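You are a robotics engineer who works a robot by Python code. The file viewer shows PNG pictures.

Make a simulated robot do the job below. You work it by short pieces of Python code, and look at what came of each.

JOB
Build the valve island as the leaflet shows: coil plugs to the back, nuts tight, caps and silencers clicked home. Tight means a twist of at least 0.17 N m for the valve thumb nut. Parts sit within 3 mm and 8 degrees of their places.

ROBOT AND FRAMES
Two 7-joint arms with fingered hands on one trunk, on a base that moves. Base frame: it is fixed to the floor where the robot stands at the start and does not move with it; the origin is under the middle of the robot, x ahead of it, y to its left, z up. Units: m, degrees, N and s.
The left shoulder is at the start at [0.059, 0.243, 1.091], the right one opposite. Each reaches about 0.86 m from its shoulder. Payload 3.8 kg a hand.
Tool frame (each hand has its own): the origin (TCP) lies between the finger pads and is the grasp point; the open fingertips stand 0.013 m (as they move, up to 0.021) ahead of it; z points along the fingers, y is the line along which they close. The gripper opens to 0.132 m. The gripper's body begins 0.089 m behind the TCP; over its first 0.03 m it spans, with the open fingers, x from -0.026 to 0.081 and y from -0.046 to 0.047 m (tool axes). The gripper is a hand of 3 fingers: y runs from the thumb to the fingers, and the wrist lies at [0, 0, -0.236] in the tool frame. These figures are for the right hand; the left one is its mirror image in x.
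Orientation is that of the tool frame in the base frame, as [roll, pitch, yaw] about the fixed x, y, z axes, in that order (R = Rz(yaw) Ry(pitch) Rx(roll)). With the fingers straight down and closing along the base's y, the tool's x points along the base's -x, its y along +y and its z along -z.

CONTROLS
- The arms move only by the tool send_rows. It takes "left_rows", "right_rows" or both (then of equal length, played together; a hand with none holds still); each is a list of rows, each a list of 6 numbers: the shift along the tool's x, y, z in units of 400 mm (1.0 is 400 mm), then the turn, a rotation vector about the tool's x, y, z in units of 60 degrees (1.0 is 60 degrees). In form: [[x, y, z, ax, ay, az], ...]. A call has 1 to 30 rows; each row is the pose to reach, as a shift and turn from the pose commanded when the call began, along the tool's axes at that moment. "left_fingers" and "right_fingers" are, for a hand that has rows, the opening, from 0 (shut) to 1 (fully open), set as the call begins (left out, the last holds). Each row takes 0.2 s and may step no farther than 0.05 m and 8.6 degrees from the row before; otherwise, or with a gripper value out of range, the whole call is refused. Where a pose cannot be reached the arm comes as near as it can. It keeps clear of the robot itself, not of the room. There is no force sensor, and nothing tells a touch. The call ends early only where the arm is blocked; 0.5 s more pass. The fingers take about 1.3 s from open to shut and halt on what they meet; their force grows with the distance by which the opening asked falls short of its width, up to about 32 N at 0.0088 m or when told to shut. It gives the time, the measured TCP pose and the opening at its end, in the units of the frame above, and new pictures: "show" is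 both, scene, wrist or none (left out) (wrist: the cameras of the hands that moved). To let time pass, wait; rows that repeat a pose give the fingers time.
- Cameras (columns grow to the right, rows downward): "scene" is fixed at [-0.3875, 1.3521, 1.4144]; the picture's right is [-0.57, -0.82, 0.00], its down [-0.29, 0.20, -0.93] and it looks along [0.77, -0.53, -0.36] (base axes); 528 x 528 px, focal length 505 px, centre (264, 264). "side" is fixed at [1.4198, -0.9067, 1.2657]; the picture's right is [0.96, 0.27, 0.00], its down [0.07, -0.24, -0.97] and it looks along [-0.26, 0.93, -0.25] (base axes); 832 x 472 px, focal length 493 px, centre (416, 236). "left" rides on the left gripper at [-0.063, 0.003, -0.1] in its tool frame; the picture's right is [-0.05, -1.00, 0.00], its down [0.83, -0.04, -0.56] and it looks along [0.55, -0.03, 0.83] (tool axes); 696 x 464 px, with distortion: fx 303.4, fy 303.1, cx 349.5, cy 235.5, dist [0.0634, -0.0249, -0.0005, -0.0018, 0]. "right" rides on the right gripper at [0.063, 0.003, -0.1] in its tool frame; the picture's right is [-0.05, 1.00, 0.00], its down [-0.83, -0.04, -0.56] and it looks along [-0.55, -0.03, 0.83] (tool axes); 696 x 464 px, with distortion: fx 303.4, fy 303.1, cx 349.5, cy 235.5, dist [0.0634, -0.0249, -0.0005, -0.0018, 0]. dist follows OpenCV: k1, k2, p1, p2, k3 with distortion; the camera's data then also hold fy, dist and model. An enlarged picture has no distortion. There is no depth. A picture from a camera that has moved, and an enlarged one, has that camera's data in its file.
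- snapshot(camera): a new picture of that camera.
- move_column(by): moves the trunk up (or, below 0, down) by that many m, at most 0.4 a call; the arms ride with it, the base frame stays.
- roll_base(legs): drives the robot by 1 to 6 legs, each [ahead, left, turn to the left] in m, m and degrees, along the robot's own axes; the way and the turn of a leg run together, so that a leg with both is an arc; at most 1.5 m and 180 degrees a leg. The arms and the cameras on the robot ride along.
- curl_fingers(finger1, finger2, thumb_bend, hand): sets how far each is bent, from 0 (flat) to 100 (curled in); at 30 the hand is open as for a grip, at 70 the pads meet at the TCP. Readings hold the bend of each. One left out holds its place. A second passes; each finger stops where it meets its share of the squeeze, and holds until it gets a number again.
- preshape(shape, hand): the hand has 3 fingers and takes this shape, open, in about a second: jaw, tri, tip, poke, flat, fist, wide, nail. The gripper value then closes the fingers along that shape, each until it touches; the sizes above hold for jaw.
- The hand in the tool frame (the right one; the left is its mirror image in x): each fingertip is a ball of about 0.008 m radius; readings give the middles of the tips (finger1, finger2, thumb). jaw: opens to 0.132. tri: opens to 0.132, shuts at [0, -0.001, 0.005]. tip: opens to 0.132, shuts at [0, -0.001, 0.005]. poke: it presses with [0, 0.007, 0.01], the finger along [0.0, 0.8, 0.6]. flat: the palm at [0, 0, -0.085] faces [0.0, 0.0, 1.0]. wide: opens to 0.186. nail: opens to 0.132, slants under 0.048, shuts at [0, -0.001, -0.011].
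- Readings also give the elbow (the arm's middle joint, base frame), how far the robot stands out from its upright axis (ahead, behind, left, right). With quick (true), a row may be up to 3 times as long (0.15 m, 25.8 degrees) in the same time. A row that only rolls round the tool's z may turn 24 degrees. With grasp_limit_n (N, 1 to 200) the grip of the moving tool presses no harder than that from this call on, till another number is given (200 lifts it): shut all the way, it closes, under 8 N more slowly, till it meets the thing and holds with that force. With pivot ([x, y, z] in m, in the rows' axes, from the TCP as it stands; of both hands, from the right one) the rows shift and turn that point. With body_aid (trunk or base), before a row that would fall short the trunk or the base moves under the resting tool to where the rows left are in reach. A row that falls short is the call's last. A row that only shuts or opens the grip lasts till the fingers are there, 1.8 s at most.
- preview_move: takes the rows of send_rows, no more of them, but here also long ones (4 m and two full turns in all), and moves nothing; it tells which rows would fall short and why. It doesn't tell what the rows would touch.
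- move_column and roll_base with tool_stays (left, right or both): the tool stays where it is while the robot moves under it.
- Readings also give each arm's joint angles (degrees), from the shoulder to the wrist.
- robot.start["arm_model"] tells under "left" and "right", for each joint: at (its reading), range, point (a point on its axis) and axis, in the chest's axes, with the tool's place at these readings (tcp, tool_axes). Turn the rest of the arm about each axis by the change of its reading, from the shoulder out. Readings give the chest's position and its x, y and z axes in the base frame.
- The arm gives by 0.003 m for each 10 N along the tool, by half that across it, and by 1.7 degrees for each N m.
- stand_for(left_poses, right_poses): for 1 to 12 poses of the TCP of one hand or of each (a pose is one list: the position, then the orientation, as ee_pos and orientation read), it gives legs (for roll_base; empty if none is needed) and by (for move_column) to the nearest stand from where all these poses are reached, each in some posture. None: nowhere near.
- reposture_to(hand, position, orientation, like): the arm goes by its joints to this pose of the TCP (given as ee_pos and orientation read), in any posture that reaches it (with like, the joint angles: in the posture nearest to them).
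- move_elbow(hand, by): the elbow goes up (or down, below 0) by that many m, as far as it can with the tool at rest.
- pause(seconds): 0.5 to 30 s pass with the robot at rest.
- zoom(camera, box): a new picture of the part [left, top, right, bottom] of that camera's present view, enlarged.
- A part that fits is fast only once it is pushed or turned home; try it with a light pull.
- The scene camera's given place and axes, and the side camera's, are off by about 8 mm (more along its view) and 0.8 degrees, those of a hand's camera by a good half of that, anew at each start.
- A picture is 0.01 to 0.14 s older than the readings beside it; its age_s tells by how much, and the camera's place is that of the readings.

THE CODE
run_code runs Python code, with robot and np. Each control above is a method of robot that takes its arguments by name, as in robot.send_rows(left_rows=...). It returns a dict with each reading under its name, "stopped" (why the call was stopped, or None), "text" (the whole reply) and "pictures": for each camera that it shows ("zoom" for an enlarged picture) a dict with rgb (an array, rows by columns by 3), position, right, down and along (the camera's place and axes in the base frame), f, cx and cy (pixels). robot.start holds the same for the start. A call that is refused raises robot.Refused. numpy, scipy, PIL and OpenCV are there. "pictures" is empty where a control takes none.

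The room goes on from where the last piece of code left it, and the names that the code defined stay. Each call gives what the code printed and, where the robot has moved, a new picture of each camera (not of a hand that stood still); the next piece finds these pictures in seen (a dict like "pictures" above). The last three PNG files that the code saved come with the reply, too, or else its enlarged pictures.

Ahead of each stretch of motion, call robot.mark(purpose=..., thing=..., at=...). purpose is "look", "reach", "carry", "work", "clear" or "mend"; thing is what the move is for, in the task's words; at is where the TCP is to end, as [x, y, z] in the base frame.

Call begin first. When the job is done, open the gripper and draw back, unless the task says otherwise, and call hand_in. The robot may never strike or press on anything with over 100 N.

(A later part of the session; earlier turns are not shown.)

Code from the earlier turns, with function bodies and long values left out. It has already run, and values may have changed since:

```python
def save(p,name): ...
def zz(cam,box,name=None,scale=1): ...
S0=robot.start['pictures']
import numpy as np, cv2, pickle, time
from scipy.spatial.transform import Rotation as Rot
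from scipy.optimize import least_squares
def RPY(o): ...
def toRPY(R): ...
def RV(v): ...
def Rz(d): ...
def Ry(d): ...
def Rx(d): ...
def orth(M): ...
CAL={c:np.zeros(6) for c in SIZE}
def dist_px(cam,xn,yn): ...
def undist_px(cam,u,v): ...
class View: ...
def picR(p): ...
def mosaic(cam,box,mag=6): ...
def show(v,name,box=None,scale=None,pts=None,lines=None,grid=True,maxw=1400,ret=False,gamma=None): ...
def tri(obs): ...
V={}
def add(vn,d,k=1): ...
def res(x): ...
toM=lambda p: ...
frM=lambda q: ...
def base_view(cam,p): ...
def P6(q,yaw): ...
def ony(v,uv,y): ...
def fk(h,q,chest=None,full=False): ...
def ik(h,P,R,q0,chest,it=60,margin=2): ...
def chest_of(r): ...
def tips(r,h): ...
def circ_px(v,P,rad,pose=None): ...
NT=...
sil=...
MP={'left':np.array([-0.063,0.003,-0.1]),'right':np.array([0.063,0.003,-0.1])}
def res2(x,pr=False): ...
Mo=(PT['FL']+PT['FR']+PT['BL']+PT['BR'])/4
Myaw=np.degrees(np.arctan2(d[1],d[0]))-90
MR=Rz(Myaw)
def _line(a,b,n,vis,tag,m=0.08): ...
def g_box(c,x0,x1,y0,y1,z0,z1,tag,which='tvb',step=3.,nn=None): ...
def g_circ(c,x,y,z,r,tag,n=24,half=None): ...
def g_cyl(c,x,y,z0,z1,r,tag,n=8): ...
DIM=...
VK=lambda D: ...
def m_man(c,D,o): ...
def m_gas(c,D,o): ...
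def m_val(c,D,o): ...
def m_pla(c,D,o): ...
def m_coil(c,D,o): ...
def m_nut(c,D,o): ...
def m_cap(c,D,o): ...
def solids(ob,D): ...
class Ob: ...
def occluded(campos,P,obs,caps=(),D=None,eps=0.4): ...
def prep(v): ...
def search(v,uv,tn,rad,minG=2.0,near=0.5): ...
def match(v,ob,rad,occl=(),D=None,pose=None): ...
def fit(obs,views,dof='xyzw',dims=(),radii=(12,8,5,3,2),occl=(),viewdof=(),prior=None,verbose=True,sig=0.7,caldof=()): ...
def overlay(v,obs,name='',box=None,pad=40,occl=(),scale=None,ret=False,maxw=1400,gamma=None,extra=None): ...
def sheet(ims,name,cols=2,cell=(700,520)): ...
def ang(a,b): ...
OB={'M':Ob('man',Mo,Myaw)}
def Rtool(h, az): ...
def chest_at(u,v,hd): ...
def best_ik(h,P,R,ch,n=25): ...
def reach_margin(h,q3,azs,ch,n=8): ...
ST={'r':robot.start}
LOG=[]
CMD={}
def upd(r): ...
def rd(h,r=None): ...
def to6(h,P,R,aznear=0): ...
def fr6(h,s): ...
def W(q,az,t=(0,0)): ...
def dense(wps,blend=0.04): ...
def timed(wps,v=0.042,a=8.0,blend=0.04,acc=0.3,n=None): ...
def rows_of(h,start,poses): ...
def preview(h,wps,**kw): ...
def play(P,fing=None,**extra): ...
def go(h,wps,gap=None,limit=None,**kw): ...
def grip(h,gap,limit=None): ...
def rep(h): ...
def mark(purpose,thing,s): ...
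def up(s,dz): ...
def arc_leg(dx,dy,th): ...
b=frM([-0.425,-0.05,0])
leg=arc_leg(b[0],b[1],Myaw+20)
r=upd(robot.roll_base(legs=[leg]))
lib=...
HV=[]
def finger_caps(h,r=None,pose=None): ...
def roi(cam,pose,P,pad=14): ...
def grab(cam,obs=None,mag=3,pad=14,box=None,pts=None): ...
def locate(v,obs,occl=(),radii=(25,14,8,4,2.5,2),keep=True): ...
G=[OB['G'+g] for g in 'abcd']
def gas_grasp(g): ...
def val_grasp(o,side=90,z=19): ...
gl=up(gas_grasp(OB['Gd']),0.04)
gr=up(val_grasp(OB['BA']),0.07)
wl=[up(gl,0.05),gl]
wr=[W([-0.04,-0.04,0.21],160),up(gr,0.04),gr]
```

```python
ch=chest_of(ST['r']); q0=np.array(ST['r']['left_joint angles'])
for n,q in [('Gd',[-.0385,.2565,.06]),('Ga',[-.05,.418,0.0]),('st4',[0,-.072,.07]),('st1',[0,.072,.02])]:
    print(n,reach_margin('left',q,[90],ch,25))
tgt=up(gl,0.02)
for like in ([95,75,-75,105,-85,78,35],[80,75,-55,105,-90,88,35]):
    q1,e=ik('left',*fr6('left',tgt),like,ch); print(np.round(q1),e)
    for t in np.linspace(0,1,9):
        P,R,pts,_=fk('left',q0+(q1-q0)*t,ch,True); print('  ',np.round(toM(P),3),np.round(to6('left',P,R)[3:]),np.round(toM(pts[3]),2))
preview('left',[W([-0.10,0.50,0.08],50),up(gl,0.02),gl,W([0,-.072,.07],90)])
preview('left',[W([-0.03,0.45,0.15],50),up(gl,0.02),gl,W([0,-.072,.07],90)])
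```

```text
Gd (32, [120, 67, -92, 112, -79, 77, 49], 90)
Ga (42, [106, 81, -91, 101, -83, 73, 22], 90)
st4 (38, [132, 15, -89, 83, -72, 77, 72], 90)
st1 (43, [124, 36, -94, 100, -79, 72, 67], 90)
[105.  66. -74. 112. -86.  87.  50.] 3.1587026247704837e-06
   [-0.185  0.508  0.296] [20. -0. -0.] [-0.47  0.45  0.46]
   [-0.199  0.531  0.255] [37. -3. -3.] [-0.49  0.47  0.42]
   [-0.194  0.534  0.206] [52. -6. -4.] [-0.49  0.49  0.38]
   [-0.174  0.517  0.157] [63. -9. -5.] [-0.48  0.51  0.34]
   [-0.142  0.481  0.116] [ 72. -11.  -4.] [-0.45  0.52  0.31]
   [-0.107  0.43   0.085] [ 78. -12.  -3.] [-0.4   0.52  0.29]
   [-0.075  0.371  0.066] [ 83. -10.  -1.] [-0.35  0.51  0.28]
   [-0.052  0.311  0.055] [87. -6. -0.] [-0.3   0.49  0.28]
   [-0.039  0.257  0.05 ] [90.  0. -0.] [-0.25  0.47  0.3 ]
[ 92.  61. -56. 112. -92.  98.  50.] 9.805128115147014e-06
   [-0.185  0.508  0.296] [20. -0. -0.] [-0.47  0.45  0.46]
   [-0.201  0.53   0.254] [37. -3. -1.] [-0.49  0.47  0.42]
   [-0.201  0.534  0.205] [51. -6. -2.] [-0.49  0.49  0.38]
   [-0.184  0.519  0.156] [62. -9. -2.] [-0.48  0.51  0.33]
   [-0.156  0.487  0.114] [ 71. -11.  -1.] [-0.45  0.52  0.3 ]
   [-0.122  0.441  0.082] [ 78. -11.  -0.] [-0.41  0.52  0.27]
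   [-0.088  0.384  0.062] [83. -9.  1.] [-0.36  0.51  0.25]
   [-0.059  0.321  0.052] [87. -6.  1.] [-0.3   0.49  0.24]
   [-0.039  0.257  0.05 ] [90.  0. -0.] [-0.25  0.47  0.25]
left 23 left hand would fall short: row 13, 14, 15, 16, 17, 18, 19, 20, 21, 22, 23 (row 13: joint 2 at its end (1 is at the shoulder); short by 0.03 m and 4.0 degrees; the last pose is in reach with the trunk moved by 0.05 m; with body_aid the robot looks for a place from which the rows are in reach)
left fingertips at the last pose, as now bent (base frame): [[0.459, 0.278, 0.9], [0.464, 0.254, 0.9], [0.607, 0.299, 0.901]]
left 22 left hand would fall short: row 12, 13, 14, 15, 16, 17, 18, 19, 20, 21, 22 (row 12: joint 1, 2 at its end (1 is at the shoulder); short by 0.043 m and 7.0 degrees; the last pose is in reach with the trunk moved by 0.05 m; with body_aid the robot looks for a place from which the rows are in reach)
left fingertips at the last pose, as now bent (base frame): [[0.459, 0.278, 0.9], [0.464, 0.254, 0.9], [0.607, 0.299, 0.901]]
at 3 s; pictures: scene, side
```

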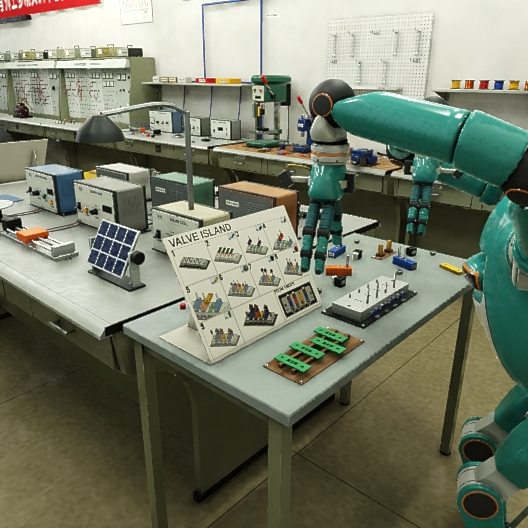

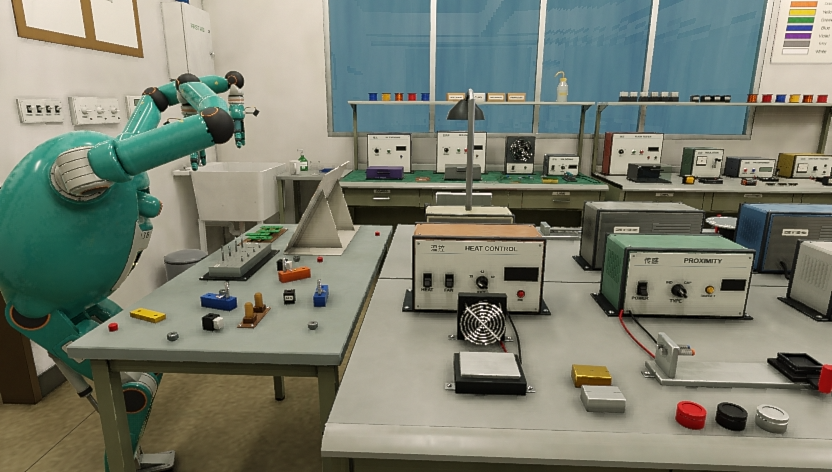

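```python
mark('reach','blue valve',gr)
go('right',wr,gap=0.104)
tgt=up(gl,0.03); P,R=fr6('left',tgt)
mark('reach','gasket',tgt)
r=upd(robot.reposture_to(hand='left',position=[float(x) for x in P],orientation=[float(x) for x in toRPY(R)],like=[112,66,-83,112,-83,82,50])); CMD['left']=tgt.copy(); rep('left'); rep('right'); print(r['text'])
```

```text
right t=6.8 at [  70.  -332.2   54. ] [72.6 -0.1  0.4] rd-cmd [-1.7  0.4 -1.6] [-0.3 -0.1  0.4] gap 0.1033 q [84, 115, -70, 122, -77, 73, -114]
left t=10.6 at [-38.  255.4  58.5] [89.8  0.   0. ] rd-cmd [ 0.5 -1.1 -1. ] [-0.2  0.   0. ] gap 0.1319 q [112, 67, -83, 112, -82, 82, 49]
right t=10.6 at [  70.2 -332.1   53.9] [72.7  0.   0.1] rd-cmd [-1.5  0.5 -1.7] [-0.2  0.   0.1] gap 0.1033 q [88, 115, -74, 122, -78, 73, -114]
time_s: 10.6
left_ee_pos: [0.4245, 0.5934, 0.8938]
left_orientation: [180.0, 0.0, -77.3]
left_finger_gap: 0.1319
left_shape: jaw
left_bend: [30.0, 30.0, 30.0]
left_fingertips: [[-0.0121, 0.074, 0.0046], [0.0117, 0.0739, 0.0056], [-0.0002, -0.0739, 0.0037]]
left_joint angles: [112.3, 66.9, -82.8, 111.9, -81.9, 81.8, 49.0]
left_elbow: [0.1696, 0.7437, 1.1711]
right_ee_pos: [0.6613, 0.0449, 0.8892]
right_orientation: [-179.9, 0.0, 85.6]
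right_finger_gap: 0.1033
right_shape: jaw
right_bend: [38.0, 38.0, 39.0]
right_fingertips: [[0.012, 0.06, 0.0055], [-0.0126, 0.0595, 0.0058], [-0.0004, -0.0602, 0.0038]]
right_joint angles: [87.8, 115.0, -73.9, 122.2, -77.6, 73.2, -114.2]
right_elbow: [0.4981, -0.1933, 1.2052]
trunk travel left (down, up): [-0.4, 0.082]
robot x, y, heading: [0.1149, 0.2085, 32.8]
stands out: [0.552, 0.28, 0.493, 0.619]
chest position: [0.1451, 0.2246, 1.1049]
chest axes: [[0.771, 0.4969, -0.3982], [-0.5418, 0.8405, 0.0], [0.3347, 0.2157, 0.9173]]
at 11 s; pictures: scene, right, left, side
```

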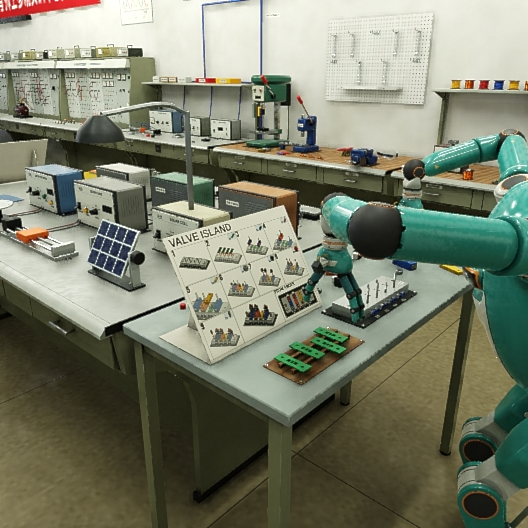

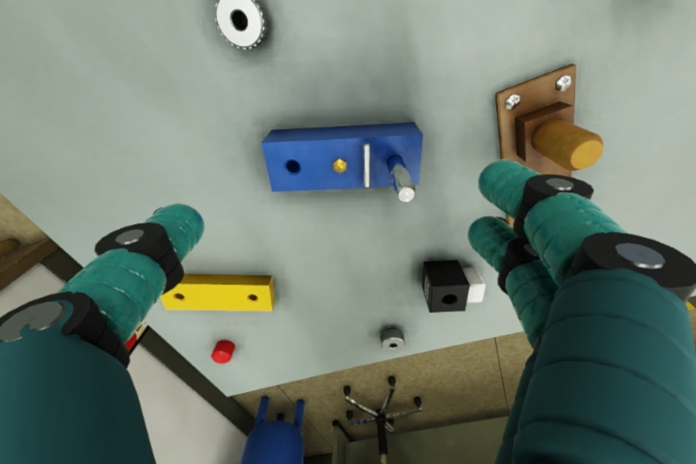

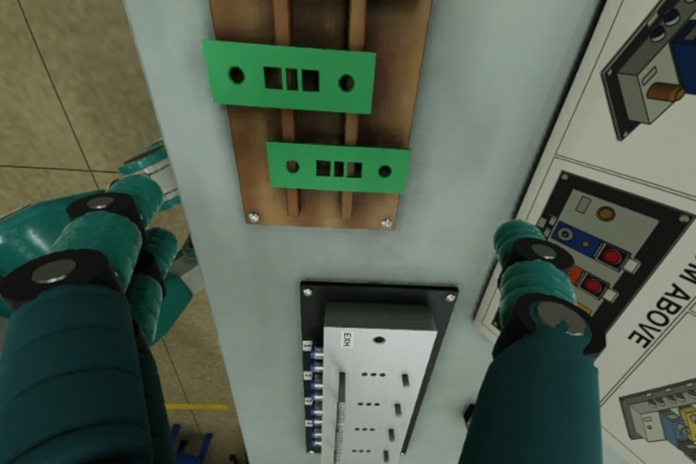

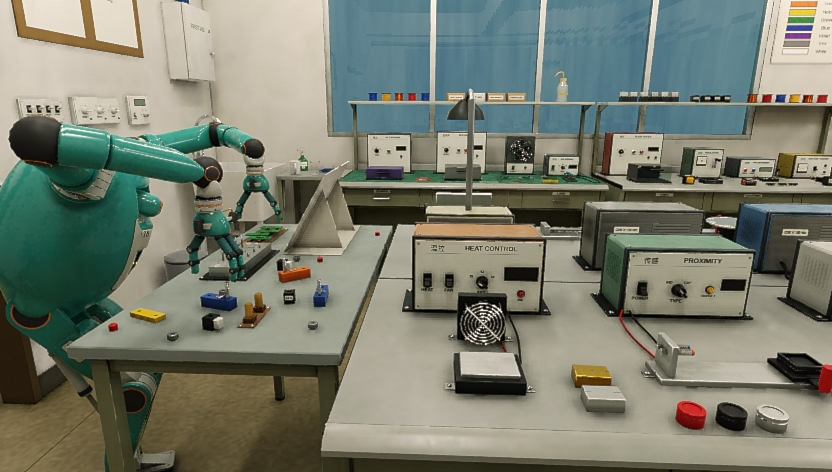

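```python
V['l2']=grab('left',box=[190,30,470,464],mag=4)
V['r2']=grab('right',box=[150,0,610,375],mag=4)
locate(V['l2'],[OB[n] for n in('M','Gc','Gd')])
locate(V['r2'],[OB[n] for n in('BA','Y','CA','NA','NB','KA')])
overlay(V['l2'],[OB[n] for n in('M','Gc','Gd')],'a.png')
overlay(V['r2'],[OB[n] for n in('BA','Y','CA','NA','NB','KA')],'b.png',maxw=1600)
```

```text
fit n 789 inl 0.95 med 0.23 {}
 view shift (M, mm) [-1.75 -0.63  1.31] rot [ 0.13 -0.07  0.09] sd [0.09 0.04 0.04]
fit n 581 inl 0.88 med 0.43 {}
 view shift (M, mm) [-0.77 -0.79 -1.15] rot [-0.14 -0.16  0.09] sd [0.05 0.04 0.05]
at 11 s; pictures: a.png, b.png
```

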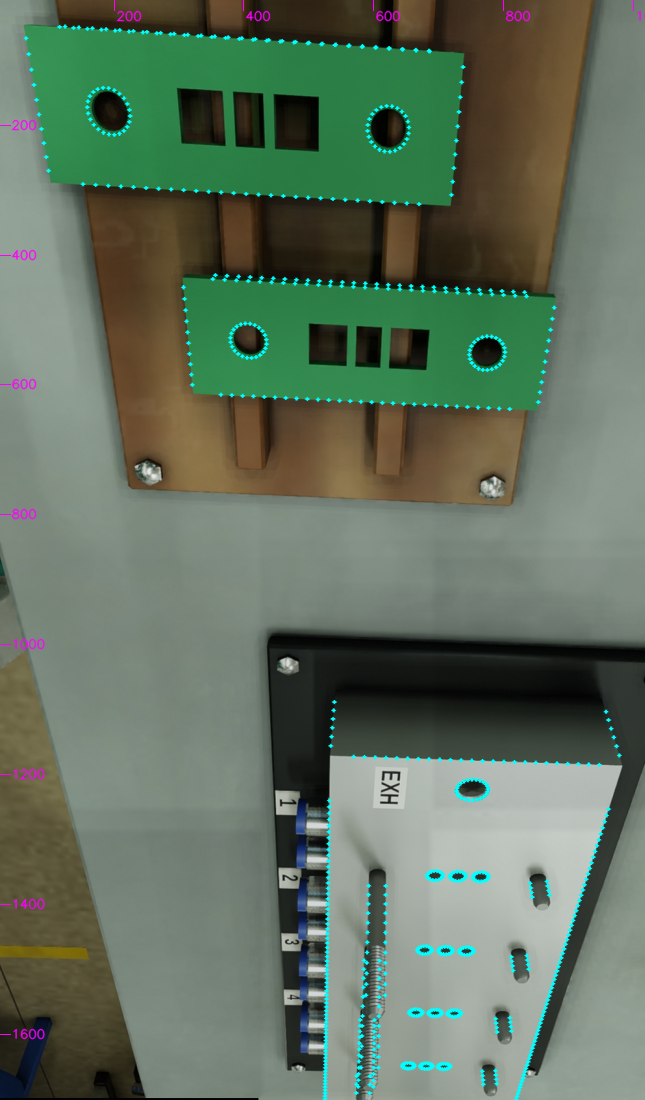

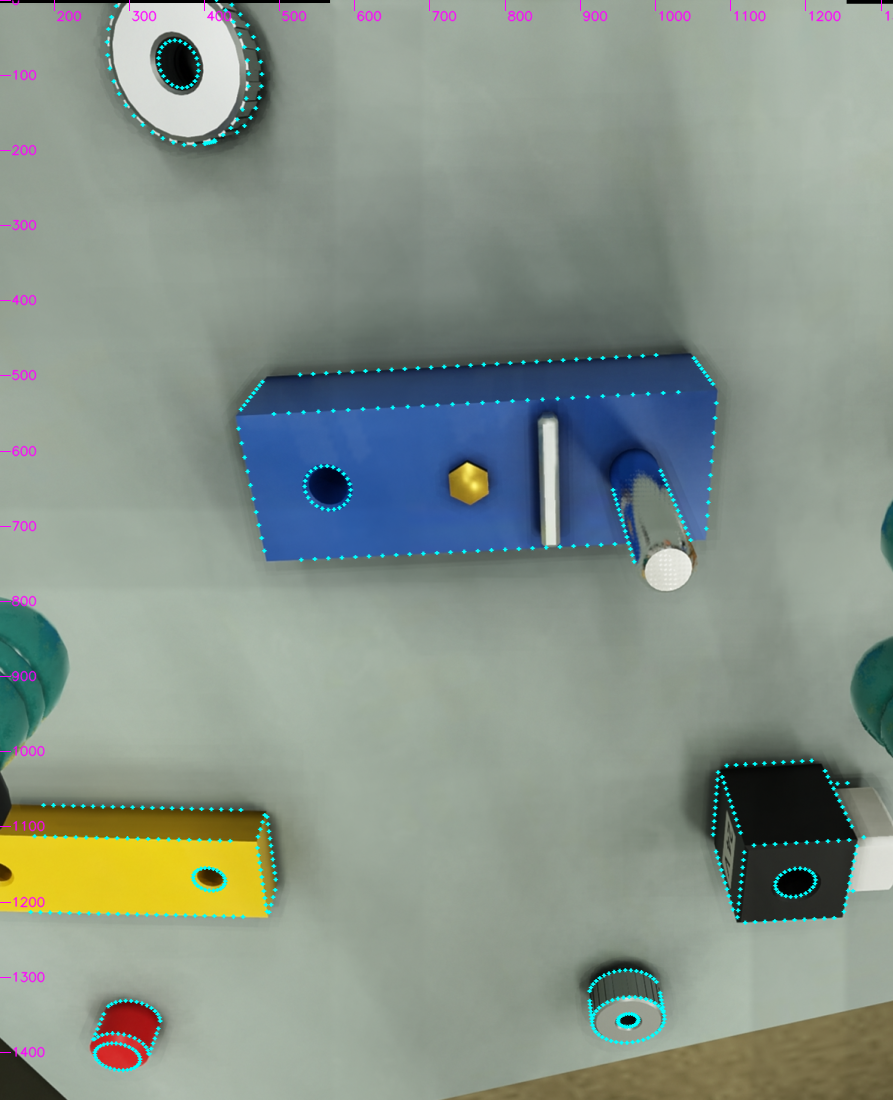

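```python
V['l0'].rd=rd('left',robot.start);V['r0'].rd=rd('right',robot.start);V['l0'].cmd=None;V['r0'].cmd=None
HV[:]=[V[k] for k in('l0','r0','l1','r1','l2','r2')]
allv=HV+[V['sc0'],V['sd0'],V['sc1']]
nm=[n for n in OB]
dofs=['' if n=='M' else ('xyzw' if OB[n].kind in('gas','val','pla','coil') else 'xy') for n in nm]
t=time.time()
fit([OB[n] for n in nm],allv,dofs,viewdof=range(6),caldof=['scene','side'],radii=(3,2,2),dims=['ghr','vhr','yhr','exr','exh','portr','sh','sh3','str_','sr','vsr','nr','nH','kr','kH','chr'])
print(time.time()-t)
for n,o in OB.items(): print(n,np.round(toM(o.p)*1000,1),round(o.yaw-Myaw,1),end=' | ')
lib=r'''
WA=np.zeros(6)   # model world -> robot base frame (small): rotvec about Mo, shift
def w2b(P,R,wa=None):
    wa=WA if wa is None else wa; Q=RV(wa[:3]); return Mo+Q@(P-Mo)+wa[3:],Q@R
def b2w(P,R):
    Q=RV(WA[:3]); return Mo+Q.T@(P-Mo-WA[3:]),Q.T@R
def nomR(h):
    s=1 if h=='right' else -1
    al=np.array([-s*0.555,-0.028,0.8315]); dn=np.array([-s*0.8305,-0.0438,-0.5555]); rt=np.array([-0.052,s*0.9986,0]); return orth(np.array([rt,dn,al]).T)
HE={h:(MP[h]+nomR(h)@CAL[h][3:],nomR(h)@RV(CAL[h][:3])) for h in('left','right')}
def tcp_vis(v):
    p,R=v.pose(); t,Q=HE[v.cam]; Rt=R@Q.T; return p-Rt@t,Rt
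def handeye(pr=True,tipsd=0.0007):
    global WA
    def f(x,out=False):
        r=[]; he={h:(MP[h]+nomR(h)@x[6*i+3:6*i+6],nomR(h)@RV(x[6*i:6*i+3])) for i,h in enumerate(('left','right'))}
        for v in HV:
            p,R=w2b(*v.pose(),x[12:]); t,Q=he[v.cam]; Rt=R@Q.T; P=p-Rt@t
            Rc=v.R0@nomR(v.cam).T; Pc=v.pos0-Rc@MP[v.cam]
            e1=np.r_[(P-Pc)@MR*1000,np.degrees(Rot.from_matrix(Rt@Rc.T).as_rotvec())@MR]; e2=np.r_[(P-v.rd[0])@MR*1000,np.degrees(Rot.from_matrix(Rt@v.rd[1].T).as_rotvec())@MR]
            r+=list(e1/[.6,.6,.6,.1,.1,.1])+list(e2/[.7,.7,.7,.1,.1,.1])
            if out:
                s=to6(v.cam,P,Rt,0 if v.cmd is None else v.cmd[3]); e3=None if v.cmd is None else np.round(np.r_[(s-v.cmd)[:3]@MR*1000,(s-v.cmd)[3:]],2)
                print(v.cam[0],'%.0f'%getattr(v,'t',0),'cam',np.round(e1,2),'rd',np.round(e2,2),'cmd',e3)
        for h,uvn,C in TIPOBS:
            t,Q=he[h]; d=Q@uvn; r.append((np.linalg.norm(np.cross(C-t,d/np.linalg.norm(d)))-0.008)/(tipsd*2.2))
        for i in(0,6): r+=list(x[i:i+3]/np.radians(0.35))+list(x[i+3:i+6]/0.004)
        r+=list(x[12:15]/np.radians([0.05,0.05,1]))+list(x[15:]/0.01)
        return np.array(r)
    s=least_squares(f,np.r_[CAL['left'],CAL['right'],WA],x_scale=0.001,loss='soft_l1',f_scale=2); x=s.x
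    sd=np.sqrt(np.diag(np.linalg.inv(s.jac.T@s.jac)))
    if pr: f(x,True)
    poses=[v.pose() for v in HV]
    for i,h in enumerate(('left','right')):
        CAL[h]=x[6*i:6*i+6].copy(); HE[h]=(MP[h]+nomR(h)@CAL[h][3:],nomR(h)@RV(CAL[h][:3])); print(h,np.degrees(CAL[h][:3]),HE[h][0]*1000,'sd',np.round(sd[6*i+3:6*i+6]*1000,2))
    for v,(p,R) in zip(HV,poses):
        p0,R0=v.pose(d=np.zeros(6)); v.d=np.r_[Rot.from_matrix(R@R0.T).as_rotvec(),p-p0]
    WA=x[12:].copy(); print('WA',np.degrees(WA[:3]),WA[3:]@MR*1000,'sd',np.round(sd[15:]*1000,2))
'''
open('lib6.py','w').write(lib); exec(lib)
TIPOBS=[(h,np.array([(uv[0]-V[vn].cx)/V[vn].f,(uv[1]-V[vn].cy)/V[vn].f,1]),NT[h][i]) for vn,h,i,ps in sil for uv in ps]
print(); handeye()
```

```text
fit n 11178 inl 0.94 med 0.22 {'ghr': np.float64(4.27), 'vhr': np.float64(4.25), 'yhr': np.float64(4.49), 'exr': np.float64(5.37), 'exh': np.float64(117.91), 'portr': np.float64(2.7), 'sh': np.float64(45.82), 'sh3': np.float64(31.81), 'str_': np.float64(1.97), 'sr': np.float64(2.9), 'vsr': np.float64(4.44), 'nr': np.float64(10.79), 'nH': np.float64(13.25), 'kr': np.float64(8.77), 'kH': np.float64(13.95), 'chr': np.float64(4.87)}
17.845714807510376
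M [-0.  -0.1  0.3] 0.1 | Ga [-50.5 417.6 -17.9] 0.1 | Gb [-41.5 354.1 -17.8] 0.1 | Gc [-64.2 302.8 -17.8] 0.1 | Gd [-38.5 256.5 -17.8] 0.1 | BA [  71.8 -332.7  -33.6] -17.2 | BB [ 308.5 -277.9  -33.6] -83.0 | O [ 196.4 -122.4  -33.6] -140.0 | Y [ -62.6 -405.2  -33.6] -22.3 | CA [ 107.6 -451.6  -34. ] -16.0 | CB [ 233.4 -294.6  -34.1] 100.6 | CC [137.1 -43.2 -34.1] -3.6 | NA [  49.8 -257.8  -33.4] -12.9 | NB [  52.  -509.5  -33.4] -12.9 | NC [ 327.6 -439.6  -33.4] -12.9 | ND [154.6  43.5 -33.4] -12.9 | KA [-100.5 -471.1  -33.4] -12.9 | KB [228.9  43.2 -33.4] -12.9 | KC [367.8 382.8 -33.4] -12.9 | 
l 0 cam [-0.29  0.77 -0.12 -0.02  0.06 -0.01] rd [-0.14  0.18 -0.23 -0.03 -0.04 -0.06] cmd None
r 0 cam [-0.08 -0.26 -0.23 -0.02  0.1  -0.02] rd [ 0.34  0.41  2.17 -0.   -0.01 -0.05] cmd None
l 2 cam [ 0.61 -0.18  0.01 -0.07 -0.01  0.02] rd [-0.09 -0.24 -0.67  0.01 -0.06 -0.05] cmd None
r 2 cam [-0.37  0.06 -1.23  0.03 -0.03 -0.02] rd [-0.05 -0.34  0.04  0.11 -0.08 -0.06] cmd None
l 11 cam [-0.51 -0.63  0.59 -0.07  0.06  0.07] rd [0.61 1.08 0.95 0.06 0.07 0.08] cmd [ 1.08 -0.02 -0.06 -0.13  0.04  0.08]
r 11 cam [-0.29 -1.19 -1.43  0.04 -0.02  0.07] rd [0.73 0.75 1.38 0.04 0.   0.07] cmd [-0.77  1.22 -0.35 -0.09  0.05  0.11]
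left [ 0.6166  0.5016 -0.1146] [ -67.5208   -1.2507 -102.3887] sd [0.39 0.41 0.62]
right [0.0645 0.1957 0.0894] [ 59.1422   7.4328 -97.0612] sd [0.33 0.41 0.59]
WA [ 0.007  -0.0011 -0.0264] [ 0.6121  0.1154 -0.0211] sd [0.28 0.33 0.65]
at 11 s; pictures: none, as the robot has not moved
```

```python
lib=r'''
ERR={'left':np.zeros(6),'right':np.zeros(6)}
def seterr(v):
    h=v.cam; s=to6(h,*tcp_vis(v),CMD[h][3]); ERR[h]=s-CMD[h]; print(' tcp(vis)',np.round(toM(s[:3])*1000,2),np.round(s[3:],2),'err',np.round(ERR[h][:3]@MR*1000,2),np.round(ERR[h][3:],2)); return s
def C(h,s): return np.array(s,float)-ERR[h]
def pM(o): return (np.round((o.p-OB['M'].p)@OB['M'].R*1000,2).tolist(),np.round(toRPY(OB['M'].R.T@o.R),2).tolist())
def inhand(v,o):
    P,R=tcp_vis(v); return (o.p-P)@R,R.T@o.R
def carried(h,o,ih,s):
    P,R=fr6(h,s); o.p=P+R@ih[0]; o.R=R@ih[1]
def tool_for(h,ih,p,R,az):
    Rt=R@ih[1].T; return to6(h,p-Rt@ih[0],Rt,az)
def seat(k,z,u=0): return OB['M'].w([u,VK(DIM)[k],z])
'''
open('lib7.py','w').write(lib); exec(lib)
seterr(V['l2']); g=gas_grasp(OB['Gd']); 
mark('reach','gasket',g)
go('left',[C('left',g)],gap=0.100,v=0.025)
grip('left',0,limit=8)
print(ST['r']['left_fingertips'])
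```

```text
tcp(vis) [-38.16 256.38  59.47] [89.89  0.04  0.08] err [ 0.36 -0.14 -0.07] [-0.1   0.04  0.08]
left t=12.5 at [-39.5 258.1 -10. ] [90.1 -0.   0.1] rd-cmd [-0.6  1.5  0.2] [-0.1  0.   0.2] gap 0.0985 q [105, 64, -86, 111, -90, 76, 51]
left t=13.8 at [-39.5 258.1  -9.5] [90.1 -0.   0.1] rd-cmd [-0.6  1.5  0.7] [-0.1  0.   0.2] gap 0.0772 q [105, 64, -86, 111, -90, 76, 51]
[[-0.0125, 0.0452, 0.0048], [0.0123, 0.0445, 0.0049], [-0.0002, -0.0527, 0.0036]]
at 14 s; pictures: scene, left, side
```

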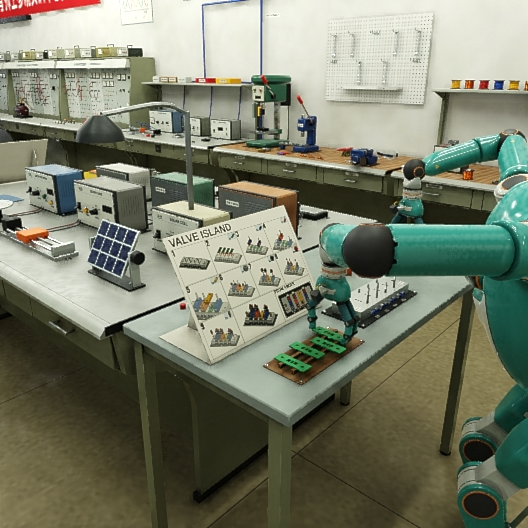

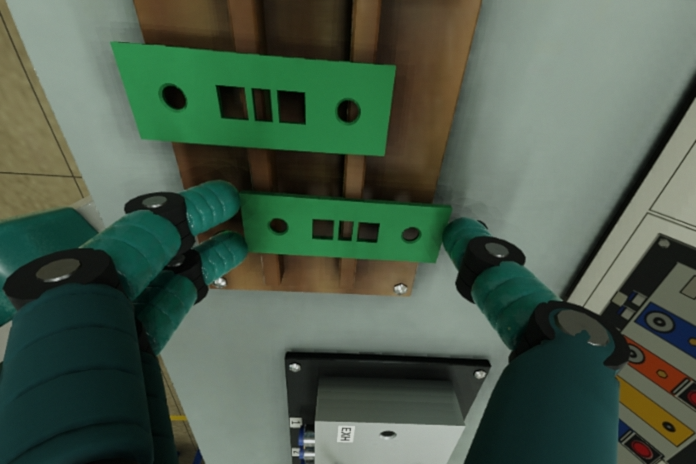

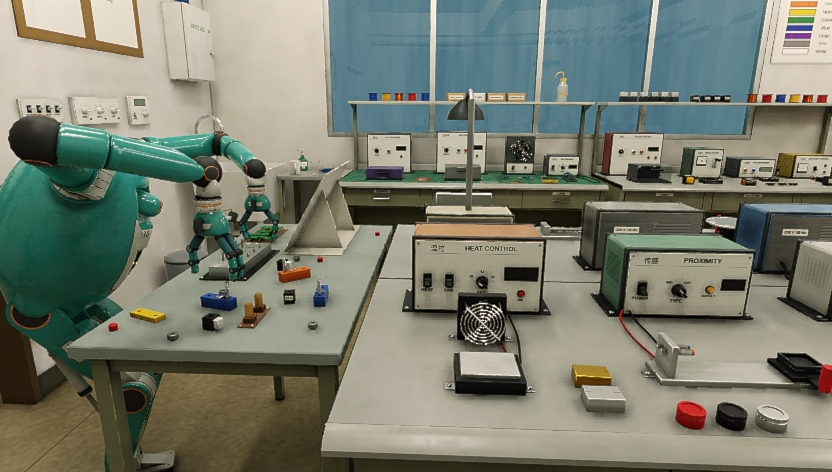

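```python
v=V['l3']=grab('left',box=[100,35,520,464],mag=4)
locate(v,[OB[n] for n in('M','Gc')],occl=[OB['Gd']]); seterr(v)
OB['Gd'].p+=MR@[0.004,0,0]
fit([OB['Gd']],[v],'xyzabw',radii=(25,14,8,4,2.5,2)); print(pM(OB['Gd'])); ih=inhand(v,OB['Gd']); print(ih[0]*1000,toRPY(ih[1]))
P,R=tcp_vis(v)
overlay(v,[OB['Gd']],'a.png',pad=300,extra=[circ_px(v,P+R@t,0.008) for t in v.tips])
vs=grab('scene',[OB['Gd']],mag=6); overlay(vs,[OB['Gd']],'b.png',pad=100,extra=[circ_px(vs,P+R@t,0.008) for t in v.tips])
```

```text
fit n 191 inl 1.00 med 0.23 {}
 view shift (M, mm) [-0.45 -0.61  0.15] rot [-0.13  0.2   0.06] sd [0.11 0.07 0.07]
 tcp(vis) [-38.57 256.54  -9.33] [90.28 -0.1   0.15] err [ 0.29 -0.08  0.88] [ 0.12 -0.07  0.24]
fit n 137 inl 0.96 med 0.12 {}
([-34.12, 256.06, -18.14], [-0.14, 0.68, -1.32])
[ 0.6371 -4.1656  8.4584] [179.9258  -0.5055 -88.4656]
at 14 s; pictures: a.png, b.png
```

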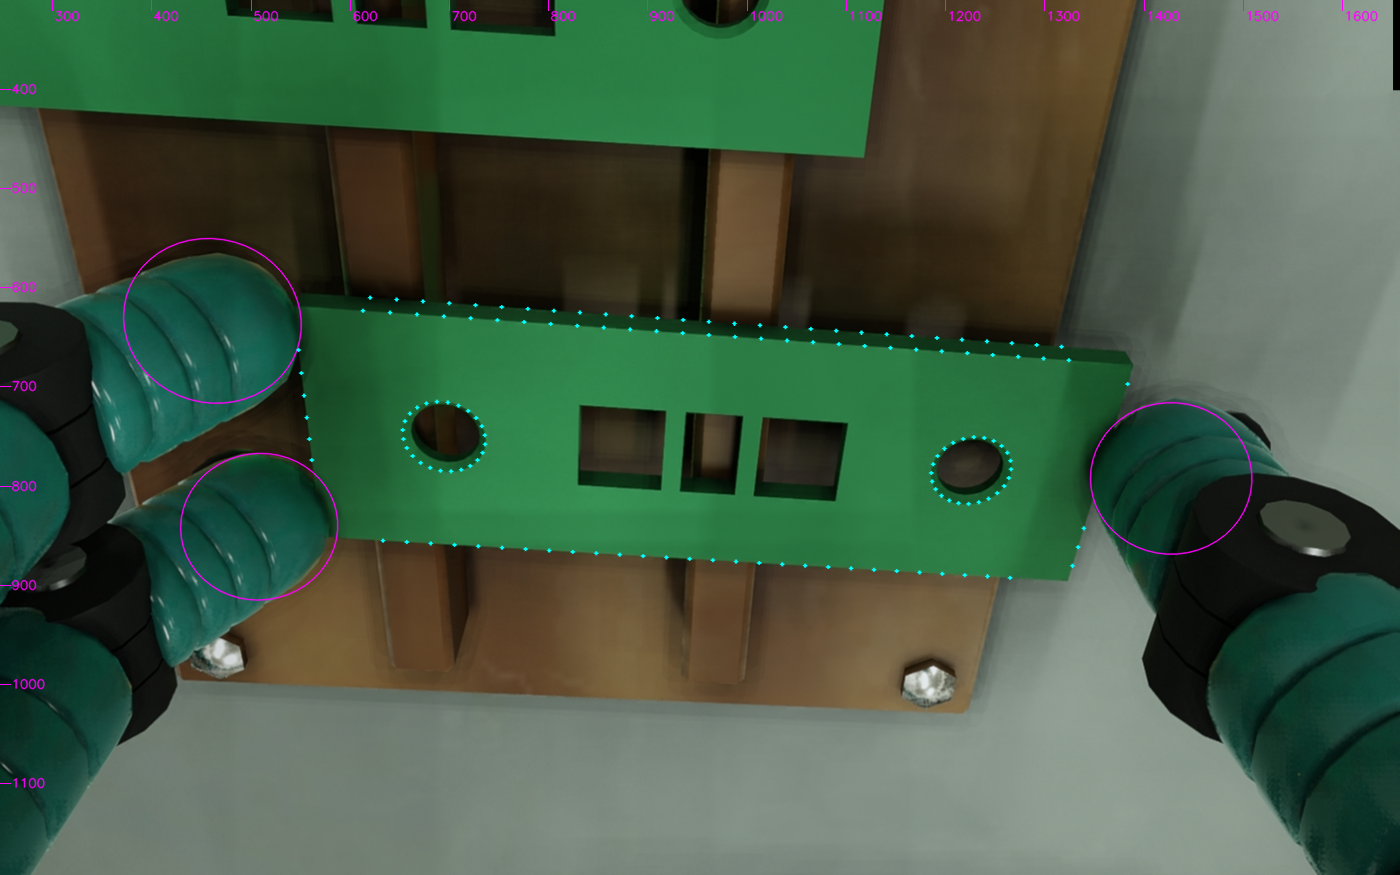

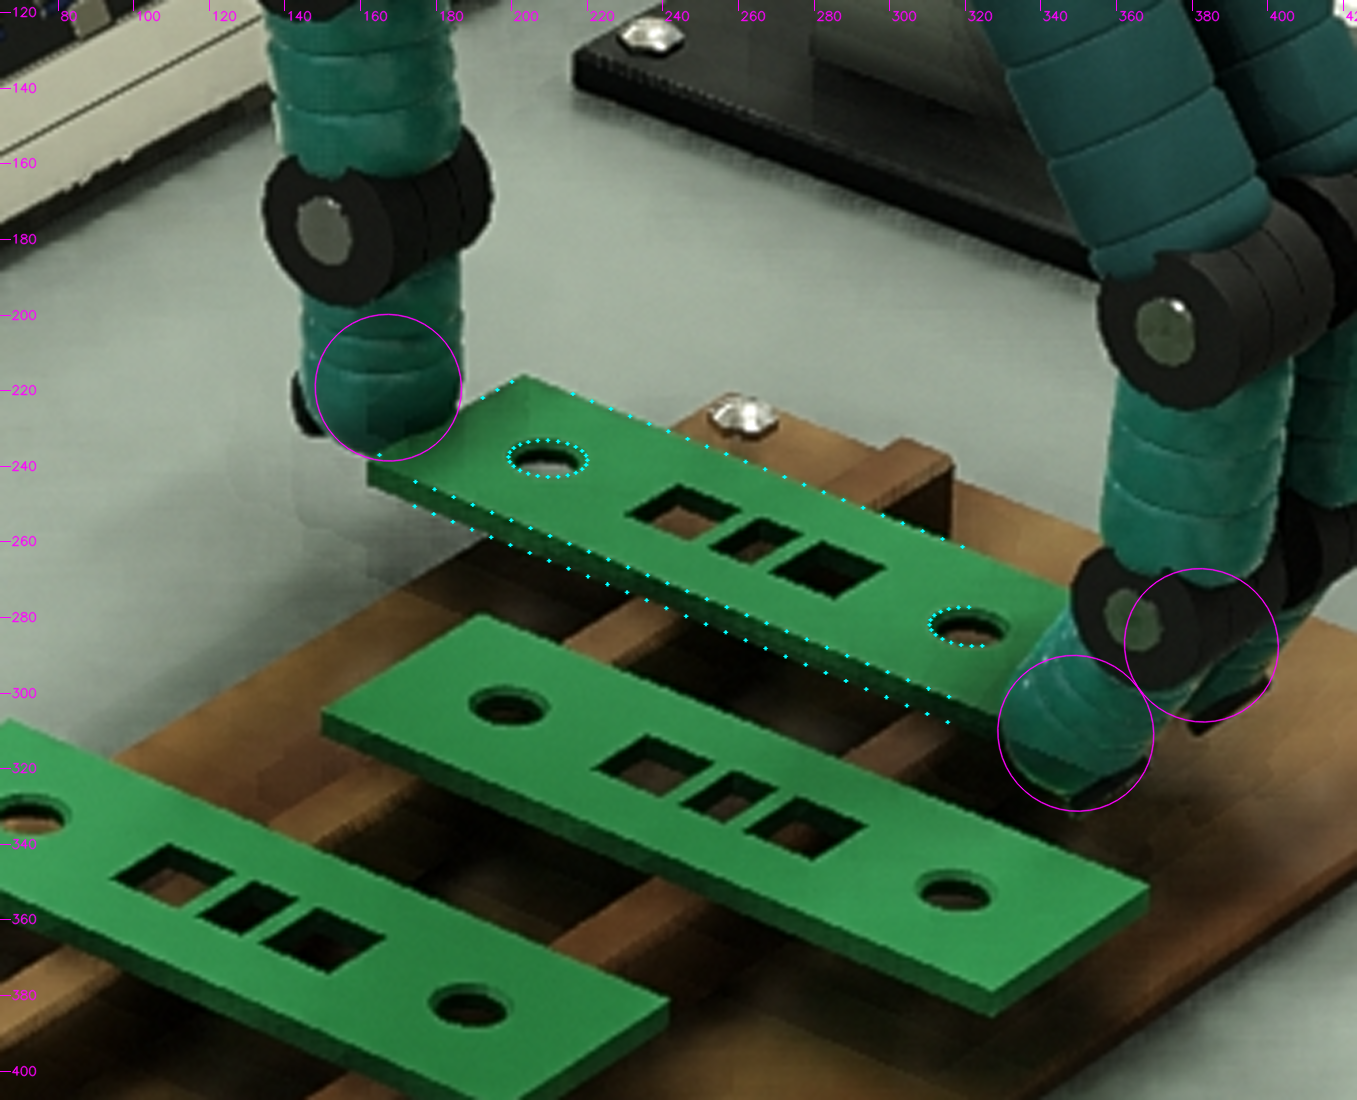

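```python
MRr=OB['M'].R
def carry_to(h,o,ih,k,z,lift,az,thing,u=0,via=(),**kw):
    tg=C(h,tool_for(h,ih,seat(k,z,u),MRr,az)); tg[4:]=np.clip(tg[4:],-3,3)
    s0=CMD[h].copy(); zz_=tg[2]+lift
    a=s0.copy(); a[2]=zz_; b=tg.copy(); b[2]=zz_
    return [a]+list(via)+[b,tg]
w=carry_to('left',OB['Gd'],ih,3,50,0.014,90,'gasket')
for x in w: x[4:]=CMD['left'][4:]
r=preview('left',w,blend=[0.045,0.03])
if 'every row' in r['text']:
    mark('carry','gasket',w[-1]); go('left',w,blend=[0.045,0.014],v=[0.03,0.042,0.02]); print(ST['r']['left_fingertips'])
```

```text
left 13 every row is in reach
left fingertips at the last pose, as now bent (base frame): [[0.484, 0.283, 0.888], [0.49, 0.259, 0.888], [0.582, 0.295, 0.889]]
left t=17.1 at [ -5.1 -69.3  59.1] [91.4  0.  -0.1] rd-cmd [-0.6  2.2  1.2] [-0.1  0.1 -0. ] gap 0.0 q [125, 15, -82, 84, -80, 83, 77]
[[-0.011, 0.0034, 0.0054], [0.0126, 0.0034, 0.0048], [-0.0002, -0.0044, 0.0025]]
at 17 s; pictures: scene, left, side
```

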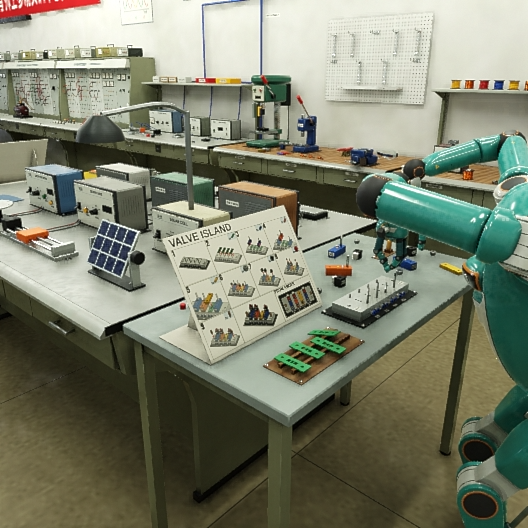

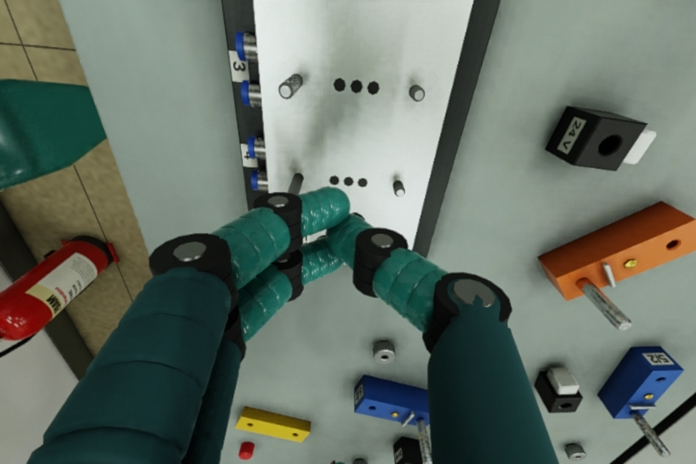

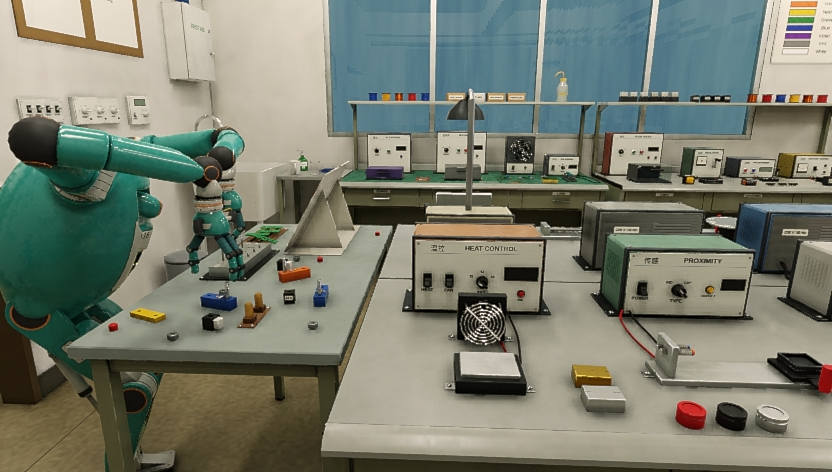

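```python
vs=V['sc2']=grab('scene',G,mag=6); show(vs,'a.png',scale=1.6)
vd=V['sd2']=grab('side',G,mag=6); show(vd,'b.png',scale=1.6)
v=V['l4']=grab('left',box=[200,0,520,330],mag=4); OB['M'].o={}
locate(v,[OB['M']]); seterr(v)
P,R=tcp_vis(v)
show(v,'c.png',lines=[circ_px(v,P+R@t,0.008) for t in v.tips])
```

```text
fit n 214 inl 1.00 med 0.27 {}
 view shift (M, mm) [ 0.11 -0.78 -0.11] rot [-0.16  0.08  0.1 ] sd [0.1  0.1  0.05]
 tcp(vis) [ -5.6  -71.49  58.34] [91.38 -0.09 -0.07] err [-1.12  0.03  0.46] [-0.1  -0.05  0.02]
at 25 s; pictures: a.png, b.png, c.png
```

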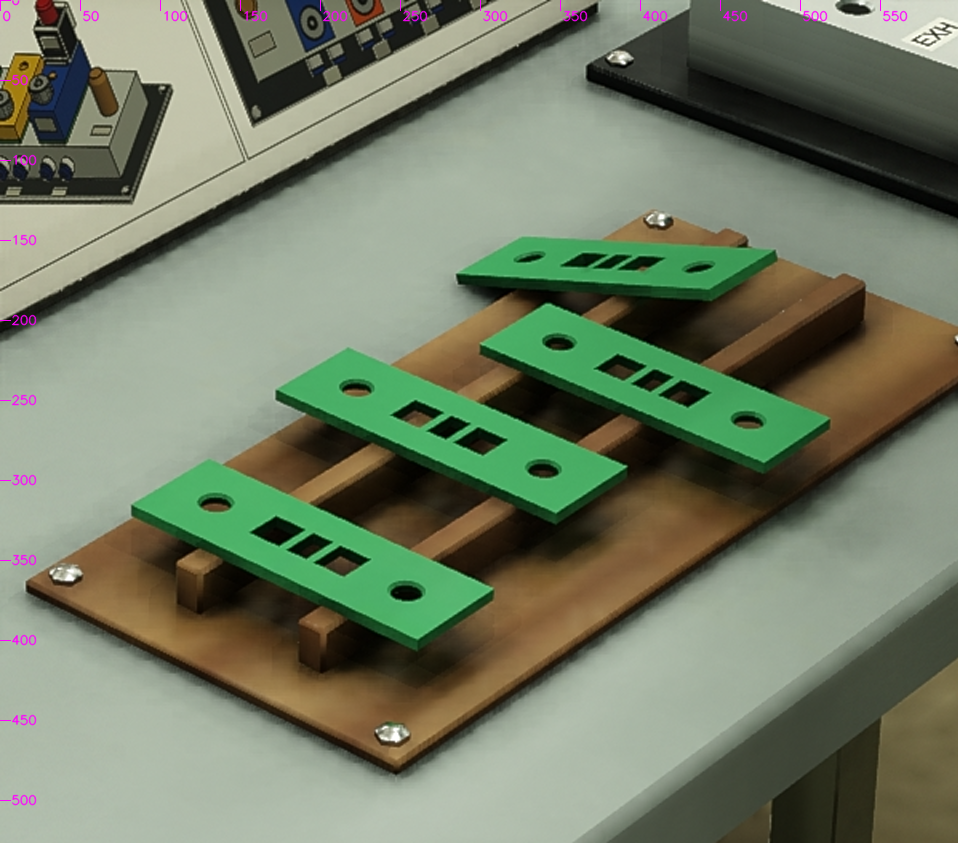

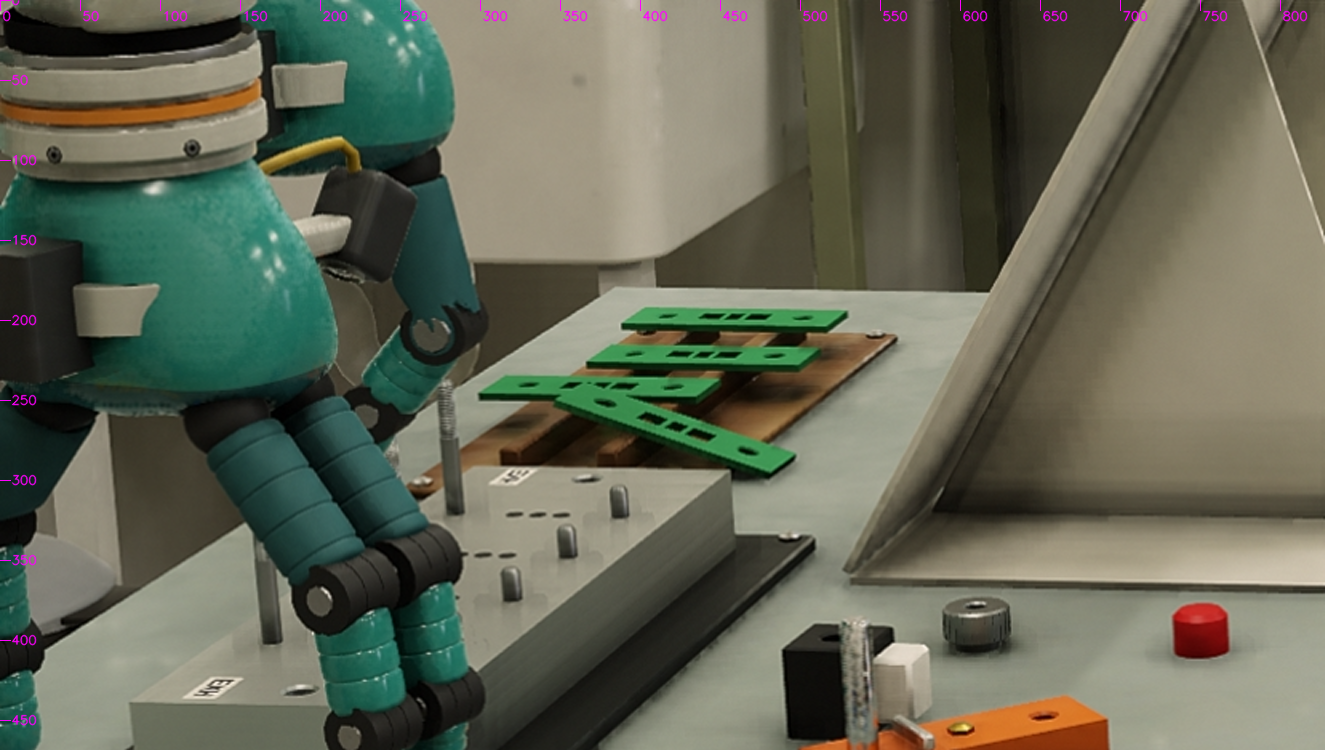

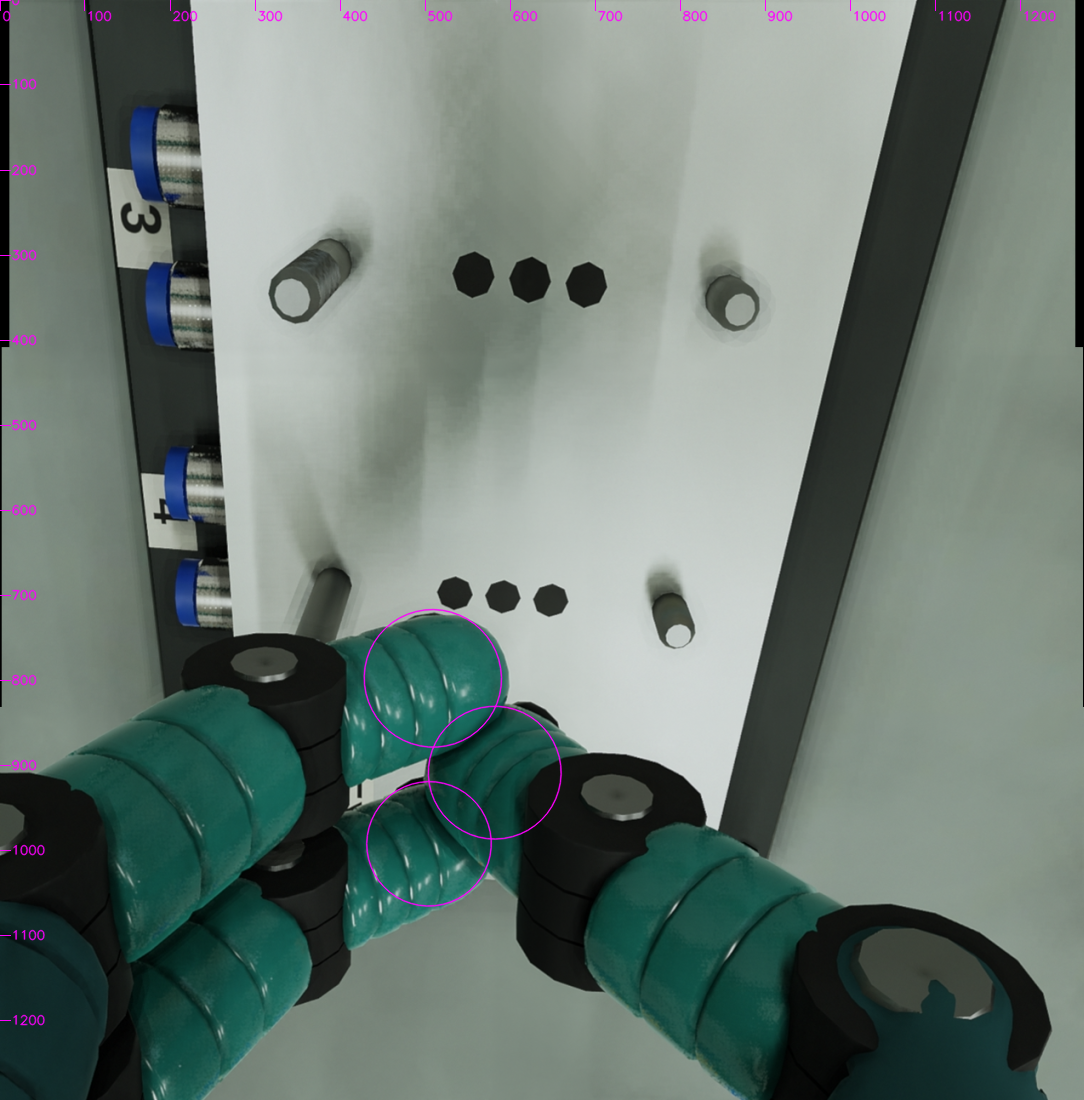

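```python
s_,d_=V['sc2'],V['sd2']
f=tri([(s_,np.array((700,267))/1.6),(d_,np.array((606,403))/1.6)]); b=tri([(s_,np.array((529,257))/1.6),(d_,np.array((747,451))/1.6)])
print(toM(f[0]),f[1],toM(b[0]),b[1],np.linalg.norm(f[0]-b[0]))
x=(b[0]-f[0]); x/=np.linalg.norm(x); y=np.cross([0,0,1],x); y/=np.linalg.norm(y); R=np.array([x,y,np.cross(x,y)]).T
OB['Gd']=Ob('gas',(f[0]+b[0])/2-R[:,2]*0.003,R=R); d_.caps=[]; s_.caps=[]
fit([OB['Gd']],[s_,d_],'xyzabw',radii=(4,3,2,2),occl=[OB['Gc']]); print(pM(OB['Gd']))
print([np.round(OB['M'].l(OB['Gd'].w([a,b,0])),1) for a in(-42,42) for b in(-14,14)])
fit([OB[n] for n in('Ga','Gb','Gc')],[s_,d_],'xyw',radii=(4,3,2,2),occl=[OB['Gd']]); print([pM(OB[n]) for n in('Ga','Gb','Gc')])
v=V['l2']; 
print('rails',[np.round(OB['M'].l(v.onz(np.array(p)/0.5936,OB['Gc'].p[2])),1) for p in[(238,468),(266,468),(376,474),(400,474)]])
print(LOG[-2]['left_bend'],LOG[-3]['left_bend'],LOG[-3]['left_fingertips'])
```

```text
[-0.0447  0.2558 -0.0096] [array([-1.1, -0.4]), array([-0.8,  0.3])] [ 0.0083  0.2546 -0.0267] [array([0.1, 0. ]), array([ 0.1, -0. ])] 0.05565719656159706
fit n 305 inl 0.94 med 0.23 {}
([-19.04, 255.74, -20.97], [-0.51, 17.99, -1.77])
[array([-59.4, 243. ,  -7.9]), array([-58.6, 271. ,  -8.1]), array([ 20.5, 240.5, -33.8]), array([ 21.3, 268.5, -34.1])]
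fit n 913 inl 0.97 med 0.22 {}
[([-49.94, 417.84, -18.25], [0.0, 0.0, -0.11]), ([-41.05, 354.27, -18.18], [0.0, 0.0, 0.05]), ([-63.82, 303.01, -18.14], [0.0, 0.0, -0.04])]
rails [array([-69.8, 208.5, -18.1]), array([-61.5, 208.9, -18.1]), array([-29. , 208.6, -18.1]), array([-21.9, 208.9, -18.1])]
[48.0, 47.0, 45.0] [40.0, 40.0, 40.0] [[-0.0126, 0.0582, 0.0044], [0.0126, 0.0582, 0.0047], [-0.0001, -0.0588, 0.0038]]
at 25 s; pictures: none, as the robot has not moved
```

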